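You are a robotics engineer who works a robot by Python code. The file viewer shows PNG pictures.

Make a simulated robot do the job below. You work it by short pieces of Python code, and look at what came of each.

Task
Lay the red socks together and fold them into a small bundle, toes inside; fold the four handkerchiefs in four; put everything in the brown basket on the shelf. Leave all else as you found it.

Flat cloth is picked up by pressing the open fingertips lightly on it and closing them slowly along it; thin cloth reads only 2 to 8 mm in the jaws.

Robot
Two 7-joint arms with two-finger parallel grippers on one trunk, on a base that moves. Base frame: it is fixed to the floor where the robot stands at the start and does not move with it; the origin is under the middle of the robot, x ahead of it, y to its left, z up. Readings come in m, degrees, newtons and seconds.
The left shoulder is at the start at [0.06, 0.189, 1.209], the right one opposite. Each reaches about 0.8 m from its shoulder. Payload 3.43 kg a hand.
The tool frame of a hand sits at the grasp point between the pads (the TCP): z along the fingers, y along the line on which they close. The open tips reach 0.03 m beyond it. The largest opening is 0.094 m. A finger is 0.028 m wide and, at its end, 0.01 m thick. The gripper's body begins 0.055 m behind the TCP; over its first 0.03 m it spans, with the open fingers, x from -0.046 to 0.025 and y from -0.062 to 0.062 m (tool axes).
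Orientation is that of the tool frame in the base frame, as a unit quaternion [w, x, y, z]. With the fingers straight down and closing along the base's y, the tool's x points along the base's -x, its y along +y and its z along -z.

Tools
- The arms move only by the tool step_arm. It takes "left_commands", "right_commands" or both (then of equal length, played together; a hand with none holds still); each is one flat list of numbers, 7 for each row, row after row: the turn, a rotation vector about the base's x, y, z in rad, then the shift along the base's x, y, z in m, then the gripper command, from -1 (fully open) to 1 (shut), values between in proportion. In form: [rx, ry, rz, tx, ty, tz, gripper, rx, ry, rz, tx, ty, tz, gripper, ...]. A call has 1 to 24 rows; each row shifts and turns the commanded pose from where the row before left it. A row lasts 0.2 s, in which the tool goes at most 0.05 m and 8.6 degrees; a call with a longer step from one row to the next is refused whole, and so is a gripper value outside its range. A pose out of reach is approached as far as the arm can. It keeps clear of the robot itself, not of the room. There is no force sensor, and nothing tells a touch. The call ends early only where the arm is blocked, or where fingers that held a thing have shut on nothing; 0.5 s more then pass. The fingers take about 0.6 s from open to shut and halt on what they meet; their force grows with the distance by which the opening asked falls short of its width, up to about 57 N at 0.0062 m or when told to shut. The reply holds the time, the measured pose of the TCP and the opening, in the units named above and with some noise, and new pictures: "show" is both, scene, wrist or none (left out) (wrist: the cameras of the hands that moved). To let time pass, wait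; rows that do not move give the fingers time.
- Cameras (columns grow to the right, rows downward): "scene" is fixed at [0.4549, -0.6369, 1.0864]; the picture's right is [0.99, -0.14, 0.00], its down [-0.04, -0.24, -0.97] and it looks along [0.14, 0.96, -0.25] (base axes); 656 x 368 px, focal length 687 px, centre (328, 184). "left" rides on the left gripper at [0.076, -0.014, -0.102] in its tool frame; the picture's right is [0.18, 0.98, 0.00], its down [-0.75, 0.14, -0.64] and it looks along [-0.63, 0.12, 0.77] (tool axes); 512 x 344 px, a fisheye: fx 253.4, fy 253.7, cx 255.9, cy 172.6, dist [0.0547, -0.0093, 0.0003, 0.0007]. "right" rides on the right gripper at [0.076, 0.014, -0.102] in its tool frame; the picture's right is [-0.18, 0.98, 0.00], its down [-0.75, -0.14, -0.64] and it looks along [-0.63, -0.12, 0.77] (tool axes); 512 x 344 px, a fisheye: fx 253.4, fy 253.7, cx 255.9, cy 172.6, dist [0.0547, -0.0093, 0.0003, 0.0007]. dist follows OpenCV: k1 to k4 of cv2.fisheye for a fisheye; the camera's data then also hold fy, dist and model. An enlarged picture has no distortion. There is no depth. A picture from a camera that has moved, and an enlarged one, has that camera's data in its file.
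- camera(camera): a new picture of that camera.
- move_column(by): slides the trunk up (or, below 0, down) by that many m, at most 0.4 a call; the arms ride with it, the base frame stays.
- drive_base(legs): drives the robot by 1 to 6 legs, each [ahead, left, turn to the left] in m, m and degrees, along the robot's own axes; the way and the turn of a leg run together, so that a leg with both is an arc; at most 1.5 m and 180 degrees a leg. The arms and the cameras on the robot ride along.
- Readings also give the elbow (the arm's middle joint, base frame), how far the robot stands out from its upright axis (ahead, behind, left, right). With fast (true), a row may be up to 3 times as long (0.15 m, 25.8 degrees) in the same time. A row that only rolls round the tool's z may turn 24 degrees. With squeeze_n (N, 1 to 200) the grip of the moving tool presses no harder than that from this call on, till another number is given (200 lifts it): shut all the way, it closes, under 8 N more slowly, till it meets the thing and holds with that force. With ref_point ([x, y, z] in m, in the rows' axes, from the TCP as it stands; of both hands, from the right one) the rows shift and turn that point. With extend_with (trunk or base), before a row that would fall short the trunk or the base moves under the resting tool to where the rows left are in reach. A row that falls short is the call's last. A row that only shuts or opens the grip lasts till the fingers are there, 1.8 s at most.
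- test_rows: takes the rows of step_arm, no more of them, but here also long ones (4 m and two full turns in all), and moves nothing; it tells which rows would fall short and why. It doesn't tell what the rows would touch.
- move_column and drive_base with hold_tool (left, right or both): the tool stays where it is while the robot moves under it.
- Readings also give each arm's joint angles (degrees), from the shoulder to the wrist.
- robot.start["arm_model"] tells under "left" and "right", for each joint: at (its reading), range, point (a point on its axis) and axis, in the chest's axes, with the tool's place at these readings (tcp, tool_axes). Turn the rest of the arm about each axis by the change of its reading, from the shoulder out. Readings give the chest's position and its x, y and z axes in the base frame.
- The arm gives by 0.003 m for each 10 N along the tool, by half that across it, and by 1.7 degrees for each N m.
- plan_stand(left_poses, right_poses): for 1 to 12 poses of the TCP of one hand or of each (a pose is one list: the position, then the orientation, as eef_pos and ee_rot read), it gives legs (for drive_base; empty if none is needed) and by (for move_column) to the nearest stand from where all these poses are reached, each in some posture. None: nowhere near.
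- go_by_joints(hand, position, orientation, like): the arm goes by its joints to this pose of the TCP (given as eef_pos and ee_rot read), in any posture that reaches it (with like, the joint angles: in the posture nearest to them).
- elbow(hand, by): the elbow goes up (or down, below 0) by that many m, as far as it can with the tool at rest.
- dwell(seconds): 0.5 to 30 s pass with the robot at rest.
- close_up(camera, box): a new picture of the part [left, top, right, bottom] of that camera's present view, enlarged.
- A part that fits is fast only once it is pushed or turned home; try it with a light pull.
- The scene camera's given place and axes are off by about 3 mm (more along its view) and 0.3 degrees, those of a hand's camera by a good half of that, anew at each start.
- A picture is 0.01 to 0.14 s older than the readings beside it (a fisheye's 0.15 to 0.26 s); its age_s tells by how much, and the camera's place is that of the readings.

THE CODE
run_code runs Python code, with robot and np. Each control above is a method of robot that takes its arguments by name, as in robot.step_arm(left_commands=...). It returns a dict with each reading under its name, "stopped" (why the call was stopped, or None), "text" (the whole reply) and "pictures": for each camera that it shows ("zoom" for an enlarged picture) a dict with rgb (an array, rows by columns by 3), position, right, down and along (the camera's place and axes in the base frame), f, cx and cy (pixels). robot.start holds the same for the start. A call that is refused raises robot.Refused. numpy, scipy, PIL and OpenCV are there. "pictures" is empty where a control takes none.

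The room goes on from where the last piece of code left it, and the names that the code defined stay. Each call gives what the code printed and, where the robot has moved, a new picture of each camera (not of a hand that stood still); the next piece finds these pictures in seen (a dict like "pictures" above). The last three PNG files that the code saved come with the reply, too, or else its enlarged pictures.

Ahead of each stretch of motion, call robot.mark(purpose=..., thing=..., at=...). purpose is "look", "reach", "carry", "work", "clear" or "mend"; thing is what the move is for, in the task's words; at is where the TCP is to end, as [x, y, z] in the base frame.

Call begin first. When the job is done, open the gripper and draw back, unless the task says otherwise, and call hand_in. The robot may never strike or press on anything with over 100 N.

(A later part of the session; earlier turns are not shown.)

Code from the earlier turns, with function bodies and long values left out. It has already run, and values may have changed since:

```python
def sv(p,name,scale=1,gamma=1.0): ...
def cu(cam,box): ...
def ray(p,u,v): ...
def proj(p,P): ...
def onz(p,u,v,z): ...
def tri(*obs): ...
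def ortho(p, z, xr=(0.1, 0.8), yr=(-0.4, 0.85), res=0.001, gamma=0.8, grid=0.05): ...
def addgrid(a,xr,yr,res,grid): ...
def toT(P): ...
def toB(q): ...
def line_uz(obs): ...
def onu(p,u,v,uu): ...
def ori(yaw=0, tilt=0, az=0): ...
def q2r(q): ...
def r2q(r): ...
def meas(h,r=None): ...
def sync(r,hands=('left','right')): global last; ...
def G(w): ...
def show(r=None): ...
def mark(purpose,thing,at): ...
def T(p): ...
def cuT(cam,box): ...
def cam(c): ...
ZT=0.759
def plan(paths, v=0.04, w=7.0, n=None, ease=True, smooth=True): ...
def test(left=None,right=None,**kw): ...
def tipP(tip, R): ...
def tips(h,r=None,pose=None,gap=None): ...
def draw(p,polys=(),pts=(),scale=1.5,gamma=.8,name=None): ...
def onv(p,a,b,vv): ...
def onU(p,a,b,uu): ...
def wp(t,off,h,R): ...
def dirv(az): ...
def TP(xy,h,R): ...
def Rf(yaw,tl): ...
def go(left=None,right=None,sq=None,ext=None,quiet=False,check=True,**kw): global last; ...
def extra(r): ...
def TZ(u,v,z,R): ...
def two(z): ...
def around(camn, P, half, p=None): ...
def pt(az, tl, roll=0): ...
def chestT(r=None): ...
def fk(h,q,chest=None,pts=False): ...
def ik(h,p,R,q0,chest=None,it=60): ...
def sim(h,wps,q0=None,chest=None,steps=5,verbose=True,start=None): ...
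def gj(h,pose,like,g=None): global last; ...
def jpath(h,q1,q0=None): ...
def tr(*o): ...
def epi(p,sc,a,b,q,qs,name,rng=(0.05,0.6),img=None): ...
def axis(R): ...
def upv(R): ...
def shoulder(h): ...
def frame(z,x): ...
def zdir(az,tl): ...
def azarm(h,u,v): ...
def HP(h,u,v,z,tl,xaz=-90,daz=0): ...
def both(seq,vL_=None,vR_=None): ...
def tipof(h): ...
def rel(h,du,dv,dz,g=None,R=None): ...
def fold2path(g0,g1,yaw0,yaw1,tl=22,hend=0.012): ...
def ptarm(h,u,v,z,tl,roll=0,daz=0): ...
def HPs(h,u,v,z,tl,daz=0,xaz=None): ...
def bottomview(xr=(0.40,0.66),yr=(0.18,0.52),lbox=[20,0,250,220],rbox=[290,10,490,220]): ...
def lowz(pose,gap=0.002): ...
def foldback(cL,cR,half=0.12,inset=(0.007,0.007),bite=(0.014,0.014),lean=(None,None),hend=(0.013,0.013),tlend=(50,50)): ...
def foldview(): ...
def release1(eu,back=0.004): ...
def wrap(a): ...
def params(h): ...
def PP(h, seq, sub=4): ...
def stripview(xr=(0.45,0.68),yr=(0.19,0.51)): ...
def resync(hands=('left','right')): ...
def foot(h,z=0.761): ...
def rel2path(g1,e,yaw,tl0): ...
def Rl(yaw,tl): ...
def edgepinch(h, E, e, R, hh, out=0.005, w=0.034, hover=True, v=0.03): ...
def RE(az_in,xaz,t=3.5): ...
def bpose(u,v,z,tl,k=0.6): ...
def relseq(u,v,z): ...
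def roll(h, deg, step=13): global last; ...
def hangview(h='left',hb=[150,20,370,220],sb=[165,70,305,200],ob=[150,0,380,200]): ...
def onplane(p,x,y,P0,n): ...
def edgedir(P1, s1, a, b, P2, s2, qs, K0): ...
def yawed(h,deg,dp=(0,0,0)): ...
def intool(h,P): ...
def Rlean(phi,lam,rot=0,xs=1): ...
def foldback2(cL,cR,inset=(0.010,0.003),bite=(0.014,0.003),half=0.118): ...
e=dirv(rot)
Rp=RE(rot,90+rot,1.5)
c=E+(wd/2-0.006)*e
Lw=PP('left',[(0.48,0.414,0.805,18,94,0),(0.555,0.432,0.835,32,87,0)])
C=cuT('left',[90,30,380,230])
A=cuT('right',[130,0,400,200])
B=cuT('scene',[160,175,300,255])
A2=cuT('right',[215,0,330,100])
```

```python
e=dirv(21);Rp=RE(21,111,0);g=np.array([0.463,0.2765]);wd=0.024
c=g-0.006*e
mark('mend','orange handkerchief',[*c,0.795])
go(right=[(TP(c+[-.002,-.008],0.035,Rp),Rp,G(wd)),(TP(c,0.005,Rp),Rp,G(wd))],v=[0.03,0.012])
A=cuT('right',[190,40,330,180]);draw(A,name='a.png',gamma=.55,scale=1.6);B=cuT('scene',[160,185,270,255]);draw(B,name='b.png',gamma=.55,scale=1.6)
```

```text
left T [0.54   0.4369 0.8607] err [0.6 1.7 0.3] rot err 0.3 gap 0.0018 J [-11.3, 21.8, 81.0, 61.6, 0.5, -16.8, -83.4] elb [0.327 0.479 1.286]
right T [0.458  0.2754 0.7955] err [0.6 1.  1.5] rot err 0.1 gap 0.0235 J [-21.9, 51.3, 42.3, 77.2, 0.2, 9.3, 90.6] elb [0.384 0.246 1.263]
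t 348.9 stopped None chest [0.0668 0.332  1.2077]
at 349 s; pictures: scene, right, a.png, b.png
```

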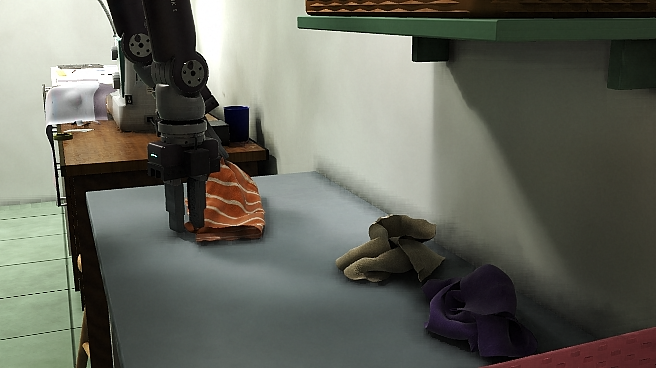

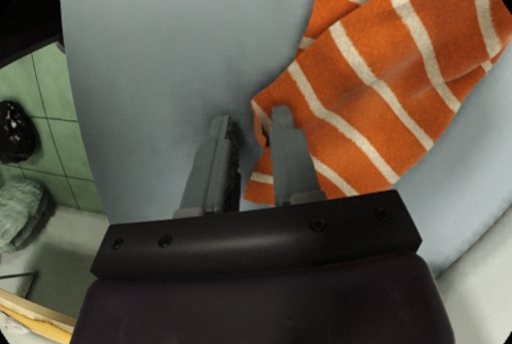

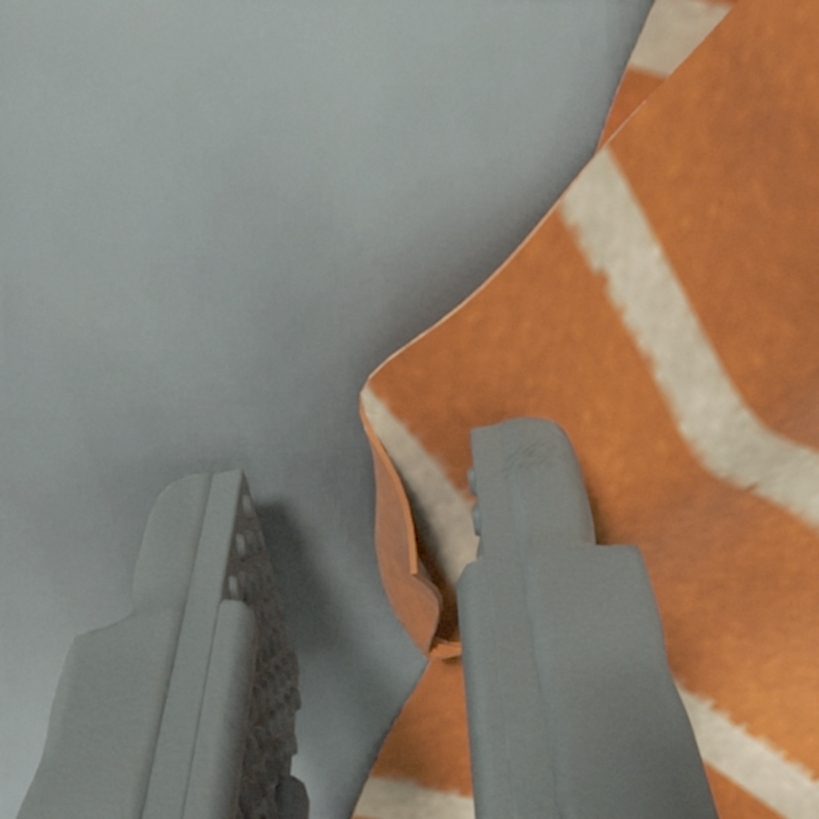

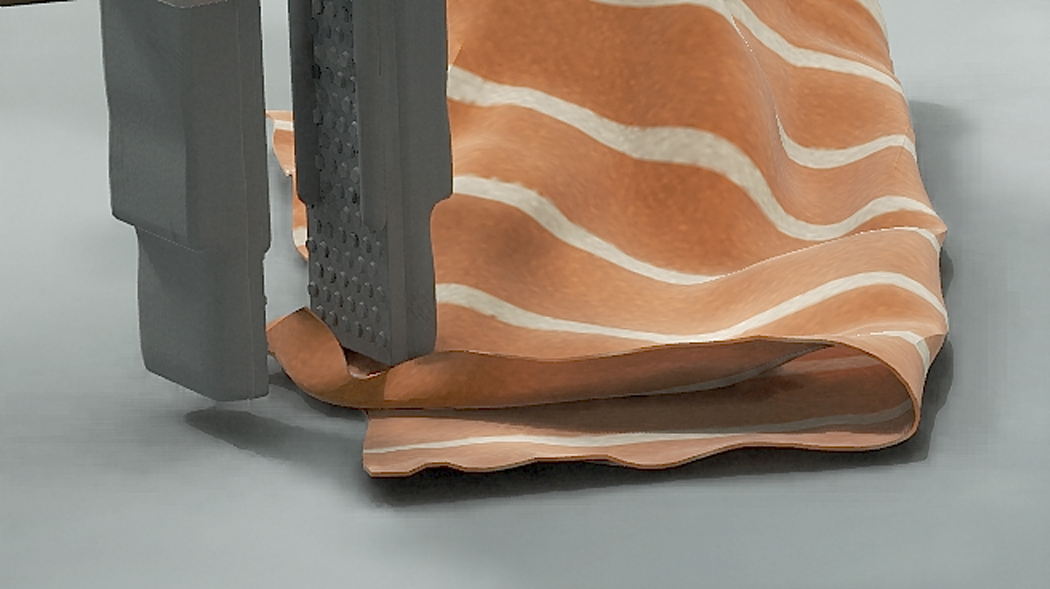

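```python
g=c+0.008*e
go(right=[(TP(c+0.003*e,0.0025,Rp),Rp,G(.016)),(TP(g,0.0025,Rp),Rp,1)],n=[1,3],ease=False)
RR=lambda a:RE(21+a,111+a,0)
Rw=[(TP([0.47,0.268],0.025,RR(10)),RR(10)),(TP([0.479,0.243],0.034,RR(28)),RR(28)),(TP([0.48,0.23],0.022,RR(42)),RR(42))]
Lw=[HP('left',0.55,0.431,0.828,34,86,0),HP('left',0.538,0.431,0.815,39,85,1),HP('left',0.524,0.431,0.80,44,84,2)]
print([round(float(np.linalg.norm(a[0]+.03*axis(a[1])-b[0]-.03*axis(b[1]))),3) for a,b in zip(Lw,Rw)],np.linalg.norm(tipof('left')-tipof('right')))
go(left=Lw,right=Rw,v=0.015,w=6)
C=cuT('left',[120,30,380,230]);A=cuT('right',[170,0,470,230]);sv(np.hstack([draw(C,gamma=.55,scale=1.3),draw(A,gamma=.55,scale=1.3)]),'a.png');B=cuT('scene',[160,165,310,255]);draw(B,name='b.png',gamma=.55,scale=1.6)
```

```text
left T [0.5401 0.4369 0.8607] err [0.6 1.7 0.3] rot err 0.3 gap 0.0018 J [-11.3, 21.8, 81.0, 61.6, 0.5, -16.8, -83.4] elb [0.327 0.479 1.286]
right T [0.4654 0.2782 0.7931] err [0.5 0.9 1.6] rot err 0.1 gap 0.0015 J [-22.0, 52.7, 41.3, 75.6, -0.8, 10.4, 91.7] elb [0.386 0.248 1.259]
t 350.0 stopped None chest [0.0668 0.332  1.2077]
[0.187, 0.198, 0.207] 0.1936079480249502
left T [0.5043 0.4351 0.822 ] err [0.8 0.3 0.4] rot err 0.4 gap 0.0018 J [-13.5, 33.6, 84.2, 62.8, 2.6, -45.1, -86.4] elb [0.331 0.47  1.241]
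right T [0.4803 0.2305 0.8124] err [0.3 0.5 1.4] rot err 0.3 gap 0.0015 J [-14.1, 49.7, 41.5, 77.8, 0.2, 10.6, 40.6] elb [0.395 0.21  1.278]
t 352.8 stopped None chest [0.0666 0.3315 1.2127]
at 353 s; pictures: scene, right, left, a.png, b.png
```

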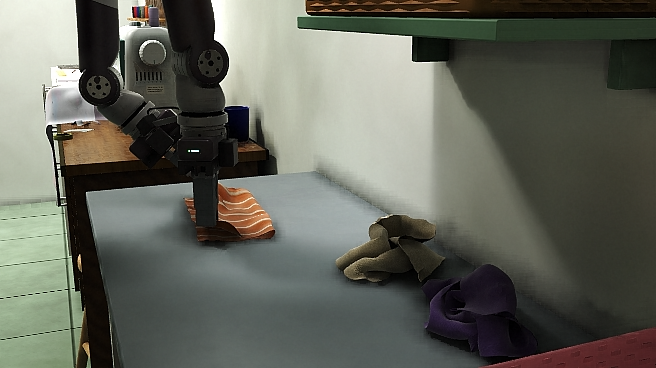

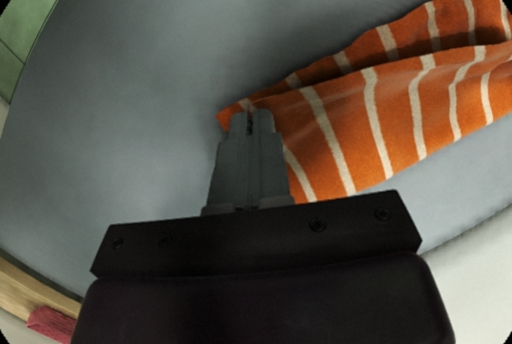

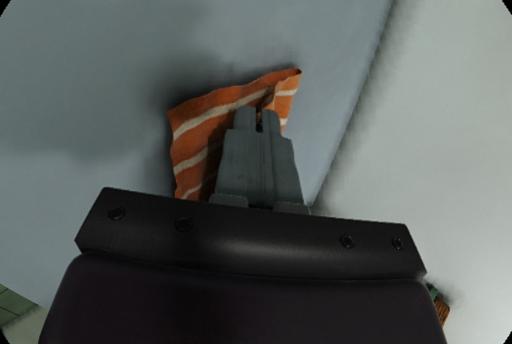

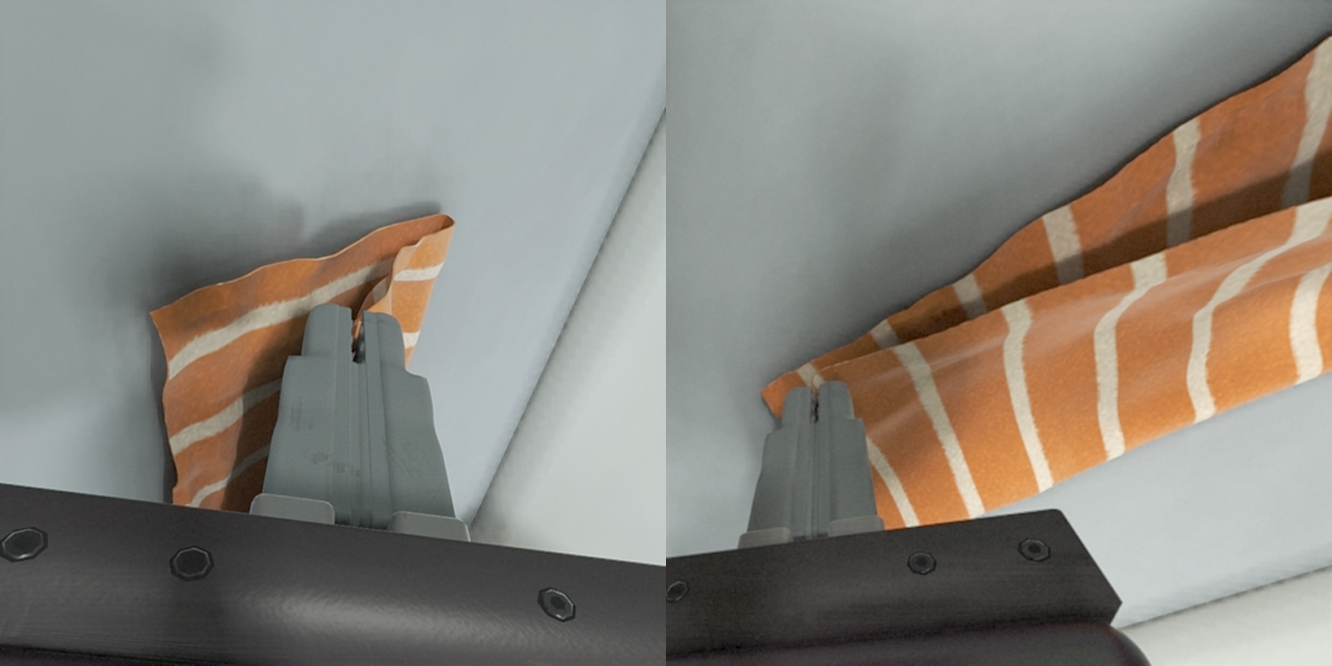

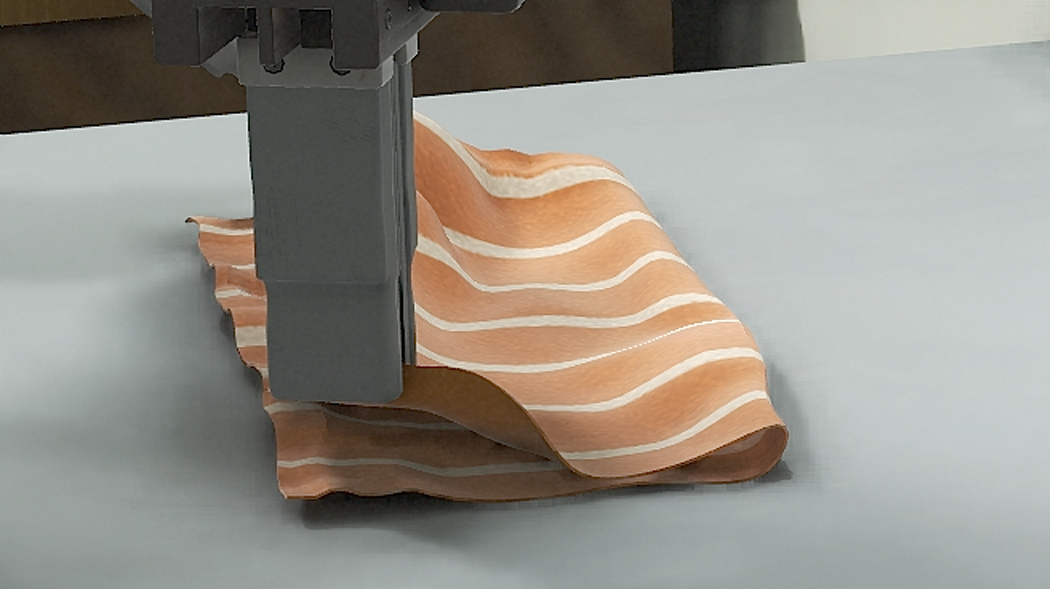

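```python
cL=onz(C,148/1.3,313/1.3,0.765)[:2];cR=onz(A,(762-666)/1.3,392/1.3,0.766)[:2];print(cL,cR)
go(left=[HP('left',cL[0]+0.021,cL[1]-0.013,ZT+0.013,50,84,3)],right=[(TP(cR+[0.017,0.016],0.008,RR(42)),RR(42))],v=0.012,quiet=True)
eu=dirv(-6);d=dirv(250)
Lw=[rel('left',*(-0.001*eu),0.003,G(.013)),rel('left',*(-0.008*eu),0.005,G(.014)),rel('left',*(-0.036*eu),0.018,G(.016))]
Rw=[rel('right',*(0.006*d),0.0,G(.016)),rel('right',*(0.016*d),0.0,G(.018)),rel('right',*(0.036*d),0.006,G(.018))]
mark('clear','orange handkerchief',[0.45,0.43,0.81])
go(left=Lw,right=Rw,n=[2,2,2.5],quiet=True)
Lw=PP('left',[(0.48,0.435,0.83,36,100,0,G(.025)),(0.53,0.435,0.845,8,125,0,G(.034)),(0.545,0.432,0.84,0,174,0,G(.034))])
Rw=PP('right',[(0.46,0.16,0.83,0,140,0,G(.02)),(0.445,0.08,0.88,0,115,0,G(.03)),(0.44,0.0,0.90,0,90,0,G(.034))])
mark('reach','orange handkerchief',Lw[-1][0])
go(left=Lw,right=Rw,v=0.035,w=8)
C=cuT('left',[0,0,330,190]);B=cuT('scene',[160,165,320,255]);draw(B,name='b.png',gamma=.55,scale=1.6)
sv(ortho(C,.764,(0.43,0.63),(0.17,0.49),0.0004,gamma=.6,grid=.02),'a.png')
```

```text
[0.4858 0.4407] [0.4636 0.2113]
left T [0.5464 0.4322 0.8708] err [1.4 0.2 0.8] rot err 0.4 gap 0.0345 J [-11.8, 46.9, 37.2, 69.5, -0.8, 26.5, 6.6] elb [0.396 0.463 1.304]
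right T [0.4406 0.0003 0.9313] err [0.6 0.3 1.3] rot err 0.3 gap 0.0335 J [23.9, 24.9, 43.3, 93.6, -0.6, 17.9, 66.2] elb [0.331 0.05  1.384]
t 360.6 stopped None chest [0.0668 0.3306 1.2128]
at 361 s; pictures: scene, right, left, b.png, a.png
```

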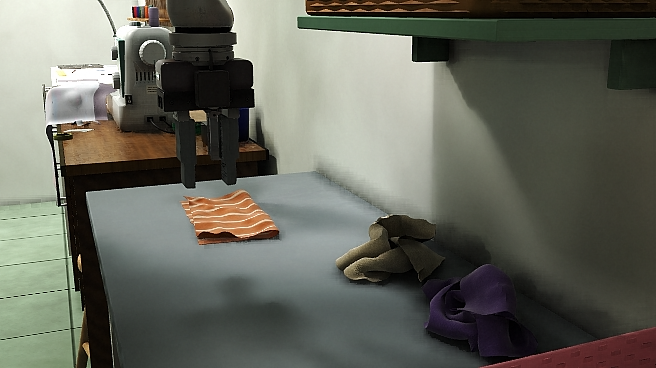

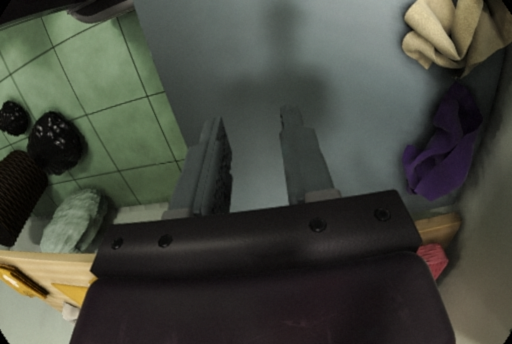

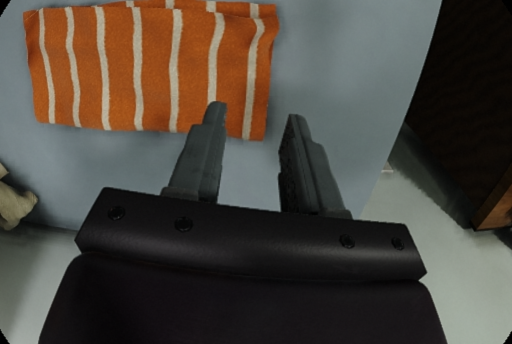

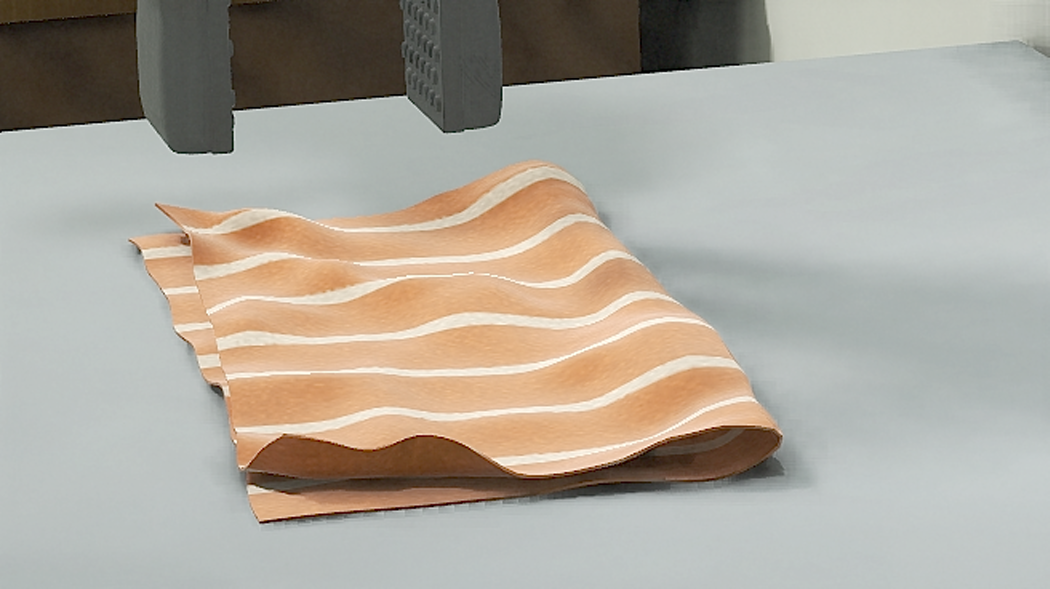

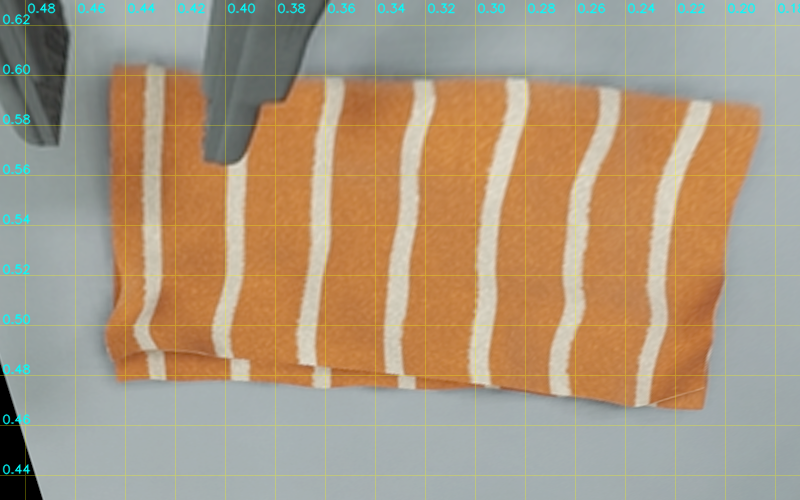

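```python
def edgepinch(h,E,e,R,hh,out=0.006,w=0.032,v=0.03):
    E=np.array(E);c=E+(w/2-out)*e
    go(**{h:[(TP(c,0.02,R),R,G(w)),(TP(c,hh,R),R,G(w))]},v=[v,0.011],quiet=True)
    g=c+(w/2-0.002)*e
    go(**{h:[(TP(c+(g-c)*.55,hh,R),R,G(w*.5)),(TP(g-0.001*e,hh+.001,R),R,1),(TP(g,0.003,R),R,1)]},n=[4,3,2],ease=False,smooth=False,quiet=True)
    return g
yaw0,yaw1=0.5,-4.0
mark('reach','orange handkerchief',[0.541,0.435,0.79])
e=dirv(-90+yaw0)
g0=edgepinch('left',[0.541,0.4455],e,Rl(yaw0,3.5),-0.002)
e1=dirv(-90+yaw1);g1=np.array([0.526,0.203])-0.036*e1
f2=fold2path(g0,g1,yaw0,yaw1,tl=15)
mark('work','orange handkerchief',f2[-1][0])
go(left=f2[:1],v=0.022)
C=cuT('left',[150,10,360,190]);draw(C,name='a.png',gamma=.55,scale=1.6)
```

```text
left T [0.5417 0.4107 0.8303] err [1.2 0.6 0.7] rot err 0.5 gap 0.0027 J [-15.1, 54.5, 36.2, 65.2, -3.0, 24.4, 18.1] elb [0.402 0.444 1.269]
right T [0.4411 0.0009 0.9316] err [1.1 0.9 1.6] rot err 0.3 gap 0.0335 J [23.8, 24.9, 43.3, 93.6, -0.6, 18.0, 66.4] elb [0.331 0.05  1.384]
t 365.1 stopped None chest [0.0668 0.3307 1.213 ]
at 365 s; pictures: scene, left, a.png
```

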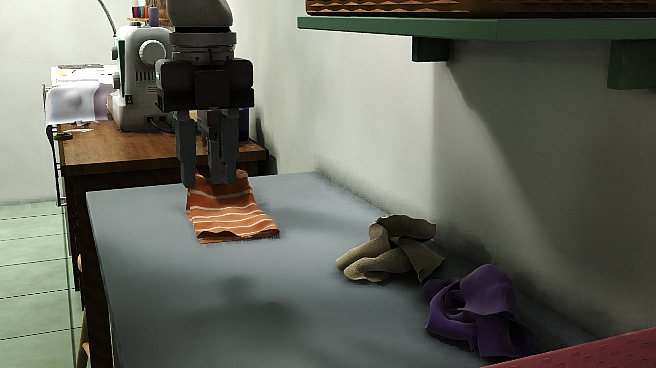

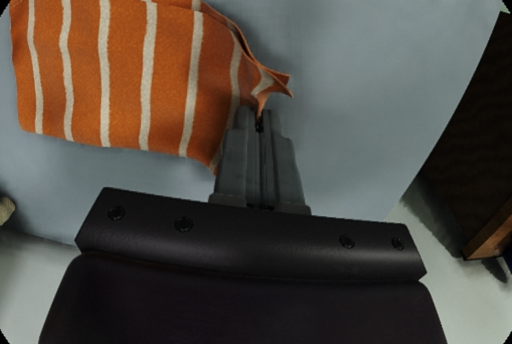

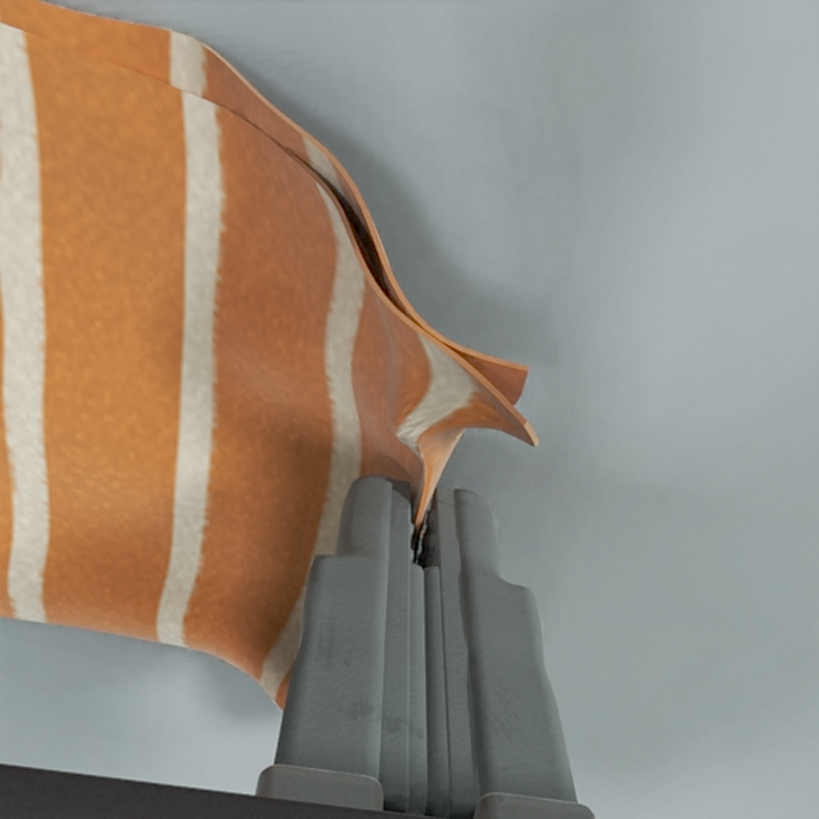

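```python
f2=fold2path(g0,g1,yaw0,yaw1,tl=13)
go(left=f2[1:],v=0.022)
C=cuT('left',[130,0,400,200]);draw(C,name='a.png',gamma=.55,scale=1.6);B=cuT('scene',[160,165,320,255]);draw(B,name='b.png',gamma=.55,scale=1.6)
sv(ortho(C,.764,(0.44,0.62),(0.17,0.37),0.0004,gamma=.6,grid=.02),'c.png');print(tipof('left'))
```

```text
left T [0.529  0.2321 0.8012] err [ 0.9 -0.   1. ] rot err 0.5 gap 0.003 J [-39.7, 82.9, 16.4, 36.8, -13.6, 52.6, 45.2] elb [0.362 0.323 1.173]
right T [0.4407 0.0005 0.9315] err [0.7 0.5 1.5] rot err 0.3 gap 0.0335 J [23.7, 24.9, 43.3, 93.6, -0.7, 17.9, 66.5] elb [0.331 0.05  1.384]
t 368.0 stopped None chest [0.0664 0.3298 1.213 ]
[0.5285 0.2389 0.771 ]
at 368 s; pictures: scene, left, a.png, b.png, c.png
```

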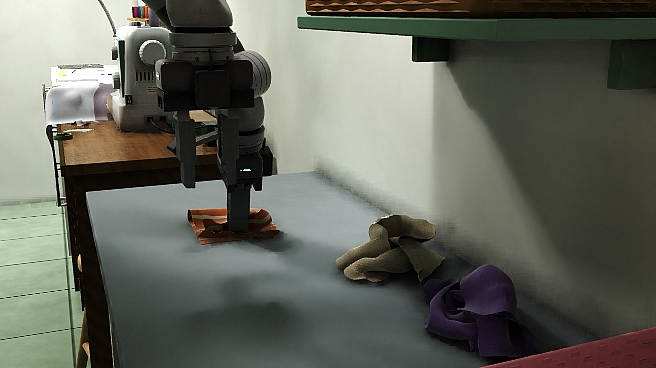

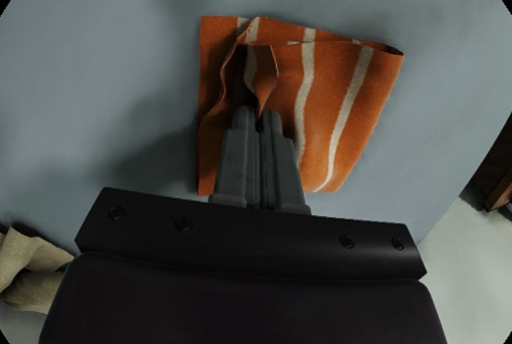

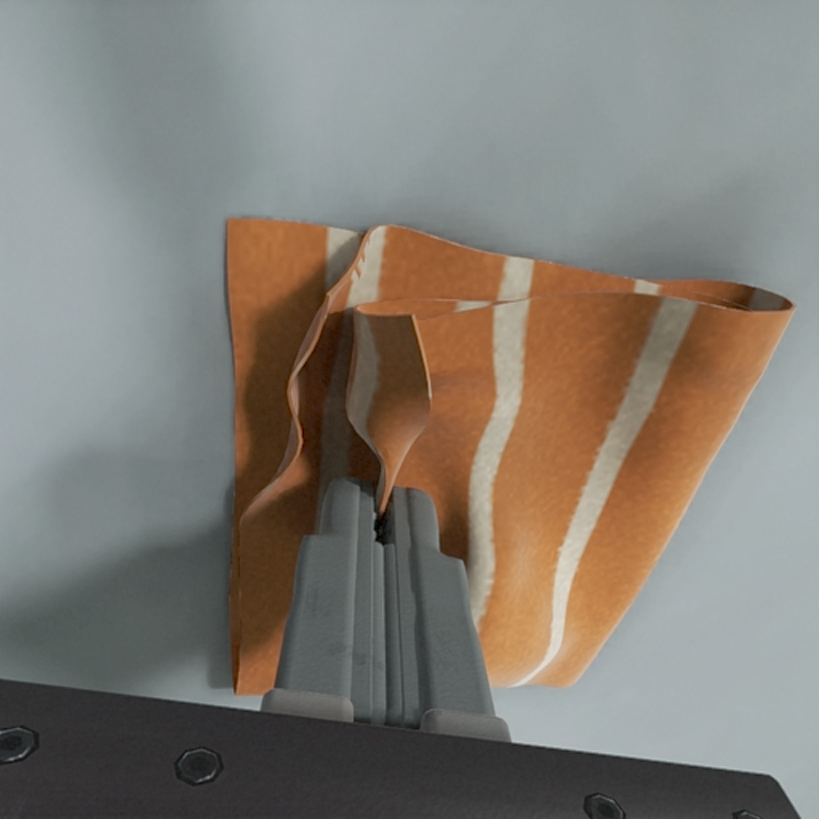

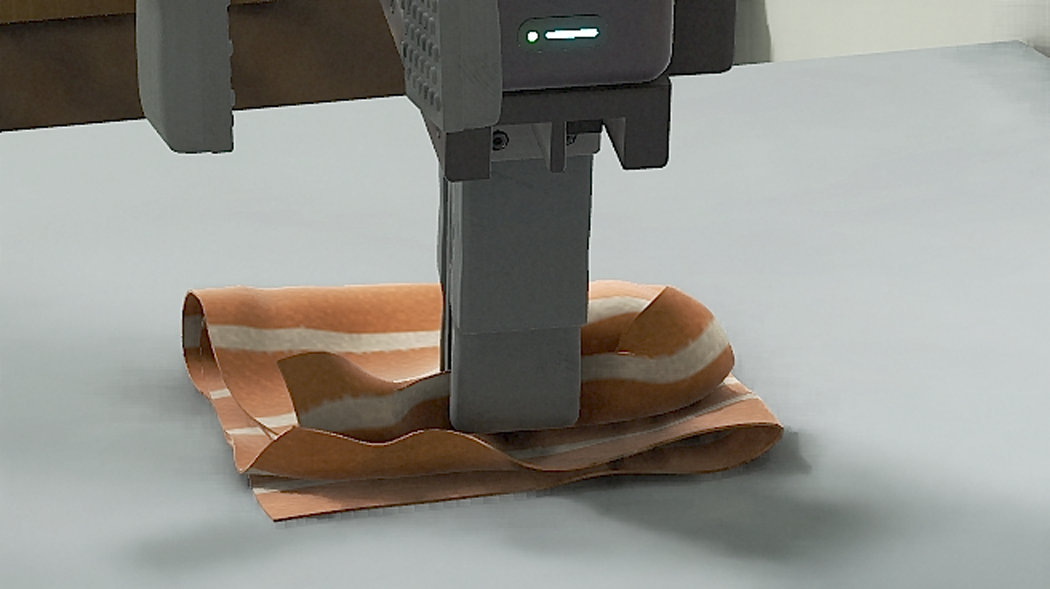

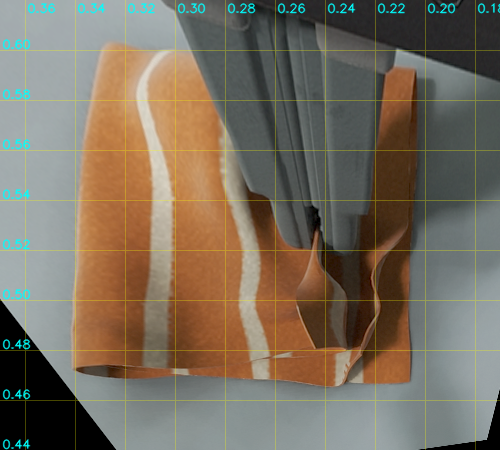

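```python
r2=rel2path(g1+0.006*e1-[0.002,0],e1,yaw1,13)
mark('clear','orange handkerchief',[0.52,0.31,0.91])
go(left=r2+[TZ(0.52,0.31,0.88,ori(0))],n=[1.5,3,3,2,3.5])
C=cuT('left',[100,0,400,170]);B=cuT('scene',[170,175,310,255]);draw(B,name='b.png',gamma=.55,scale=1.6)
sv(np.hstack([ortho(C,.766,(0.43,0.63),(0.17,0.37),0.0003,gamma=.6,grid=.02)]),'a.png')
```

```text
left T [0.5203 0.31   0.911 ] err [0.3 0.  1. ] rot err 0.5 gap 0.0257 J [-28.0, 43.5, 34.8, 69.4, -0.9, 32.4, 28.7] elb [0.364 0.392 1.327]
right T [0.441  0.0005 0.9314] err [1.  0.5 1.4] rot err 0.2 gap 0.0335 J [23.8, 25.0, 43.3, 93.6, -0.6, 18.0, 66.3] elb [0.332 0.05  1.384]
t 371.2 stopped None chest [0.0666 0.3303 1.213 ]
at 371 s; pictures: scene, left, b.png, a.png
```

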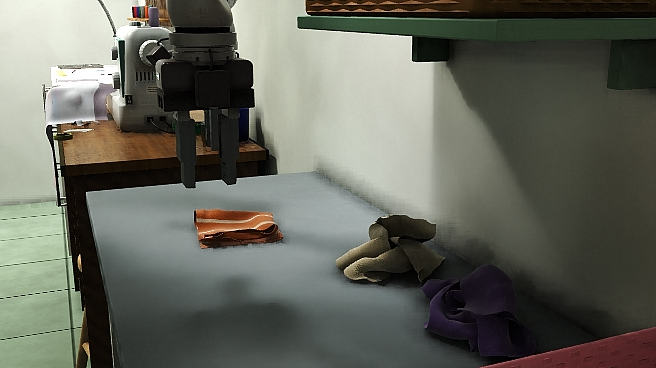

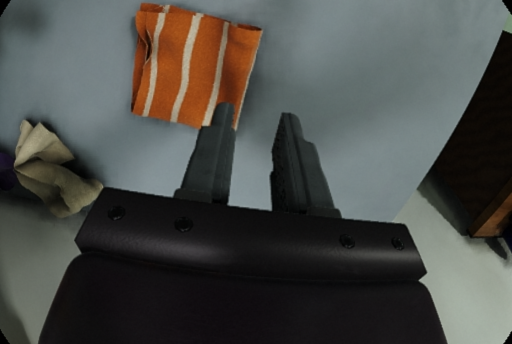

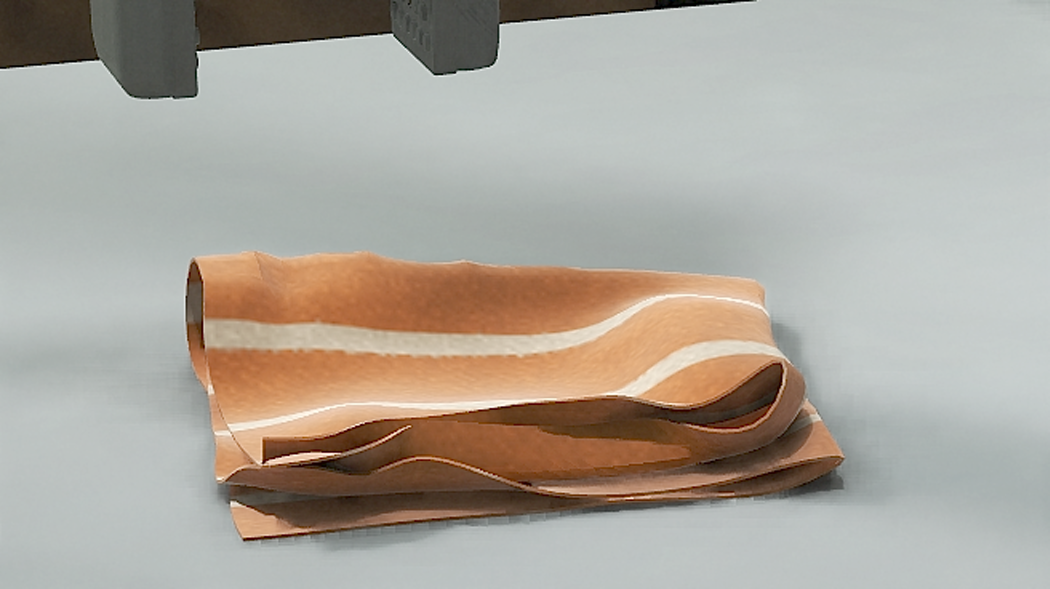

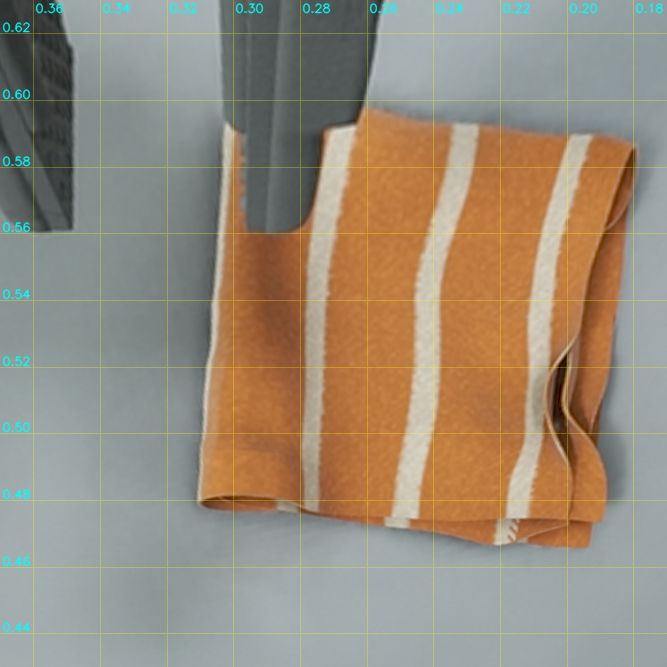

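```python
rot=-6;e=dirv(180+rot);Rp=RE(180+rot,90+rot);E=np.array([0.592,0.243]);wd=0.039
c=E+(wd/2-0.007)*e
Rw=PP('right',[(0.50,0.11,0.875,0,88,0,G(.036)),(0.56,0.21,0.84,0,85,0,G(wd))],sub=3)+[(TP(c,0.04,Rp),Rp,G(wd))]
Lw=[TZ(0.52-0.07*a,0.31+0.23*a,0.88+0.04*a,ori(0)) for a in (0.28,0.52,0.7,0.83,0.92,0.97,1)]
mark('reach','orange handkerchief',Rw[-1][0])
go(left=Lw,right=Rw,v=0.035)
A=cuT('right',[150,0,400,200]);draw(A,foot('right'),name='a.png',gamma=.55,scale=1.6)
```

```text
left T [0.4515 0.5406 0.9509] err [1.5 0.6 0.9] rot err 0.7 gap 0.0257 J [3.4, 17.9, 46.0, 97.9, -1.6, 17.9, -1.9] elb [0.331 0.532 1.403]
right T [0.5822 0.2447 0.8307] err [0.8 0.6 1.8] rot err 0.1 gap 0.0395 J [-12.3, 64.5, 26.8, 55.3, 1.7, 36.6, 106.8] elb [0.419 0.206 1.243]
t 374.4 stopped None chest [0.0669 0.3322 1.213 ]
at 374 s; pictures: scene, right, left, a.png
```

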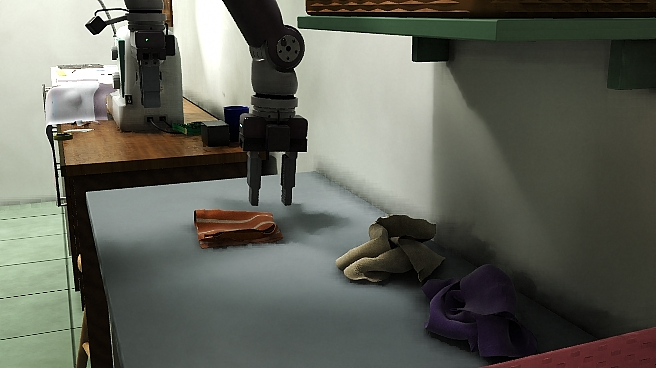

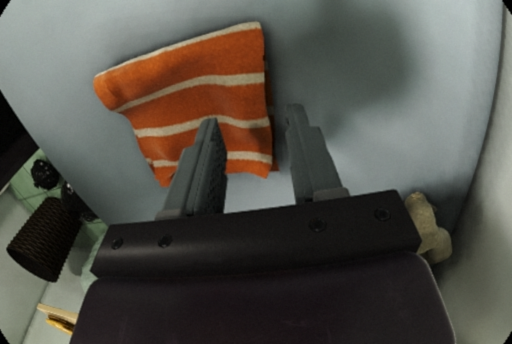

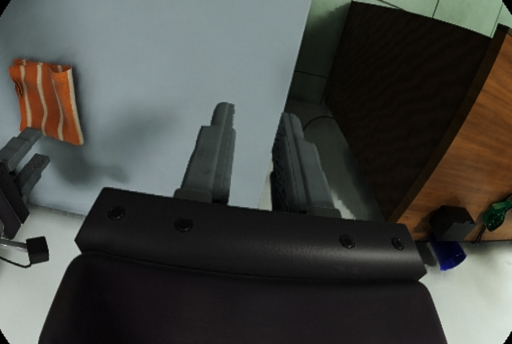

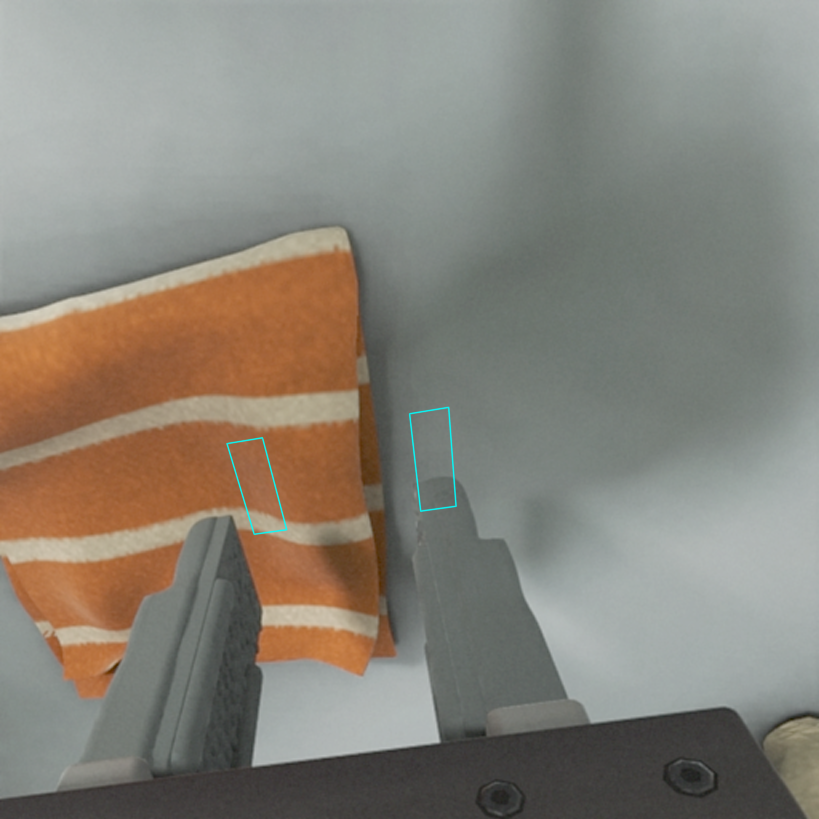

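```python
def packetpinch(c,e,Rp,xaz):
    go(right=[(TP(c,0.012,Rp),Rp),(TP(c,-0.003,Rp),Rp)],n=[2,2.5],quiet=True)
    gp=c+0.0185*e
    go(right=[(TP(c+0.010*e,-0.003,Rp),Rp,G(.020)),(TP(c+0.0172*e,-0.002,Rp),Rp,1),(TP(gp,0.003,Rp),Rp,1)],n=[4,3,2],ease=False,smooth=False,quiet=True)
    Rv=RE(180,xaz,0);return gp,Rv
c=c+0.003*e
gp,Rv=packetpinch(c,e,Rp,90+rot)
mark('carry','orange handkerchief',[0.645,0.034,1.125])
go(right=[(TP(gp+0.012*e,0.045,Rv),Rv)],v=0.02)
A=cuT('right',[110,10,330,210]);draw(A,name='a.png',gamma=.55,scale=1.6);B=cuT('scene',[170,155,310,255]);draw(B,name='b.png',gamma=.55,scale=1.6)
```

```text
left T [0.4515 0.5406 0.951 ] err [1.5 0.6 1. ] rot err 0.7 gap 0.0257 J [3.4, 17.9, 46.0, 97.9, -1.6, 18.0, -1.9] elb [0.331 0.532 1.403]
right T [0.5465 0.2477 0.8354] err [ 0.2 -0.1  1.4] rot err 0.3 gap 0.0085 J [-14.2, 54.5, 34.7, 66.1, -0.4, 24.5, 110.5] elb [0.404 0.213 1.273]
t 378.8 stopped None chest [0.0666 0.3318 1.213 ]
at 379 s; pictures: scene, right, a.png, b.png
```

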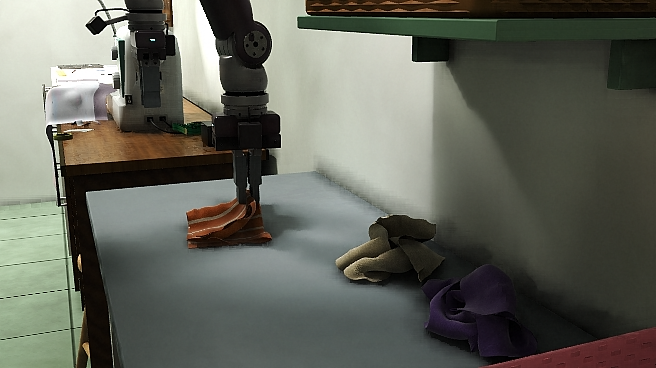

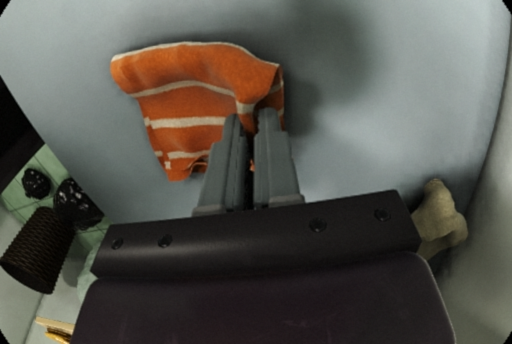

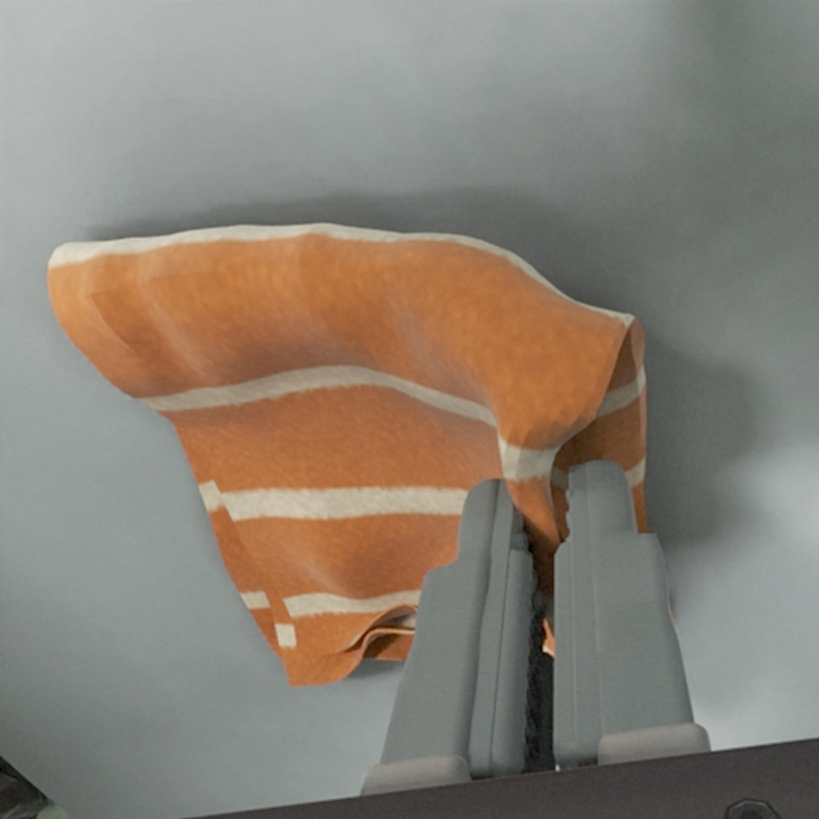

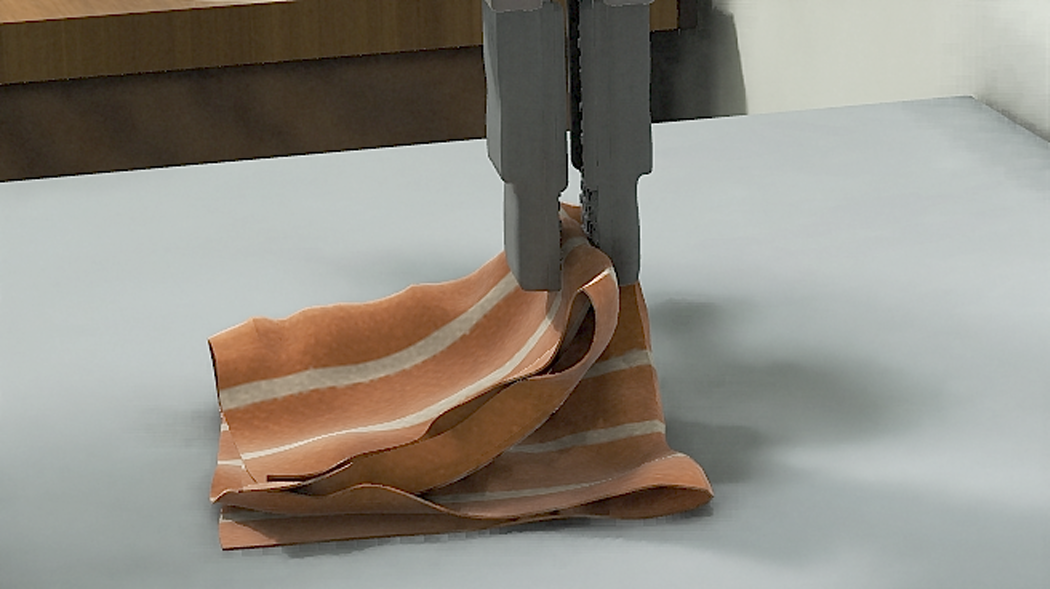

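```python
print([onz(A,x/1.6,y/1.6,0.766).round(4) for x,y in((645,400),(647,480),(672,615),(290,686),(195,470))],onz(B,713/1.6,494/1.6,0.765).round(3),onz(B,222/1.6,548/1.6,0.762).round(3),tipof('right'))
C=cuT('left',[0,40,140,180]);draw(C,name='c.png',gamma=.55,scale=1.4)
```

```text
[array([0.5686, 0.253 , 0.766 ]), array([0.5647, 0.2333, 0.766 ]), array([0.5626, 0.1908, 0.766 ]), array([0.4465, 0.1977, 0.766 ]), array([0.46  , 0.2675, 0.766 ])] [0.567 0.186 0.765] [0.449 0.199 0.762] [0.5463 0.2478 0.804 ]
at 379 s; pictures: c.png
```

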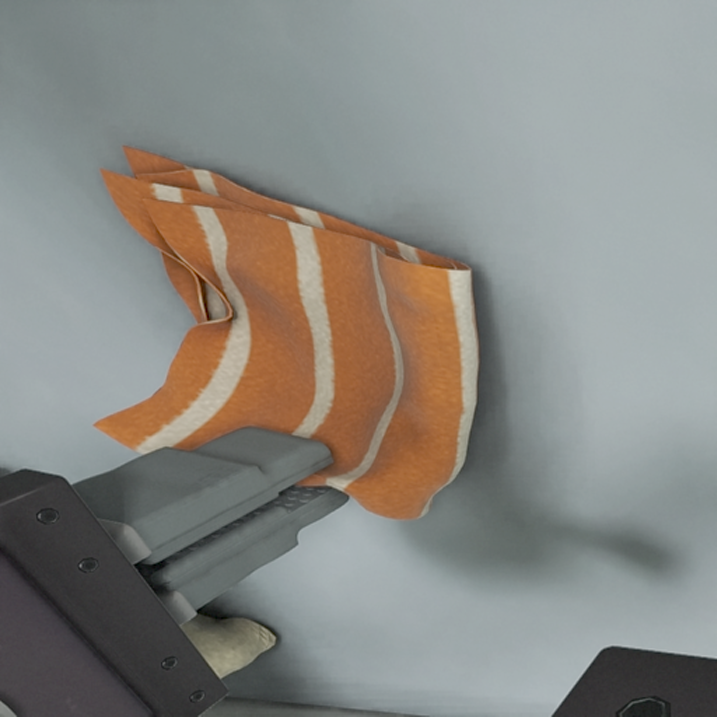

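```python
mark('mend','orange handkerchief',[0.555,0.247,0.80])
Rp=RE(180+rot,90+rot,0.5);E=np.array([0.567,0.2455]);wd=0.041;c=E+(wd/2-0.008)*e
go(right=[(TP(E+0.012*e,0.012,Rp),Rp,1),(TP(c,0.018,Rp),Rp,G(wd))],n=[3,3],ease=False)
A=cuT('right',[130,10,350,210]);draw(A,foot('right'),name='a.png',gamma=.55,scale=1.6);B=cuT('scene',[170,165,310,260]);draw(B,name='b.png',gamma=.55,scale=1.6)
```

```text
left T [0.4515 0.5405 0.951 ] err [1.5 0.5 1. ] rot err 0.7 gap 0.0257 J [3.4, 17.8, 46.0, 97.9, -1.6, 17.9, -1.9] elb [0.331 0.532 1.403]
right T [0.5554 0.2476 0.8087] err [0.5 0.8 1.7] rot err 0.3 gap 0.0405 J [-13.8, 61.6, 32.3, 60.3, 0.1, 26.4, 109.5] elb [0.411 0.212 1.243]
t 380.7 stopped None chest [0.0666 0.3318 1.213 ]
at 381 s; pictures: scene, right, a.png, b.png
```

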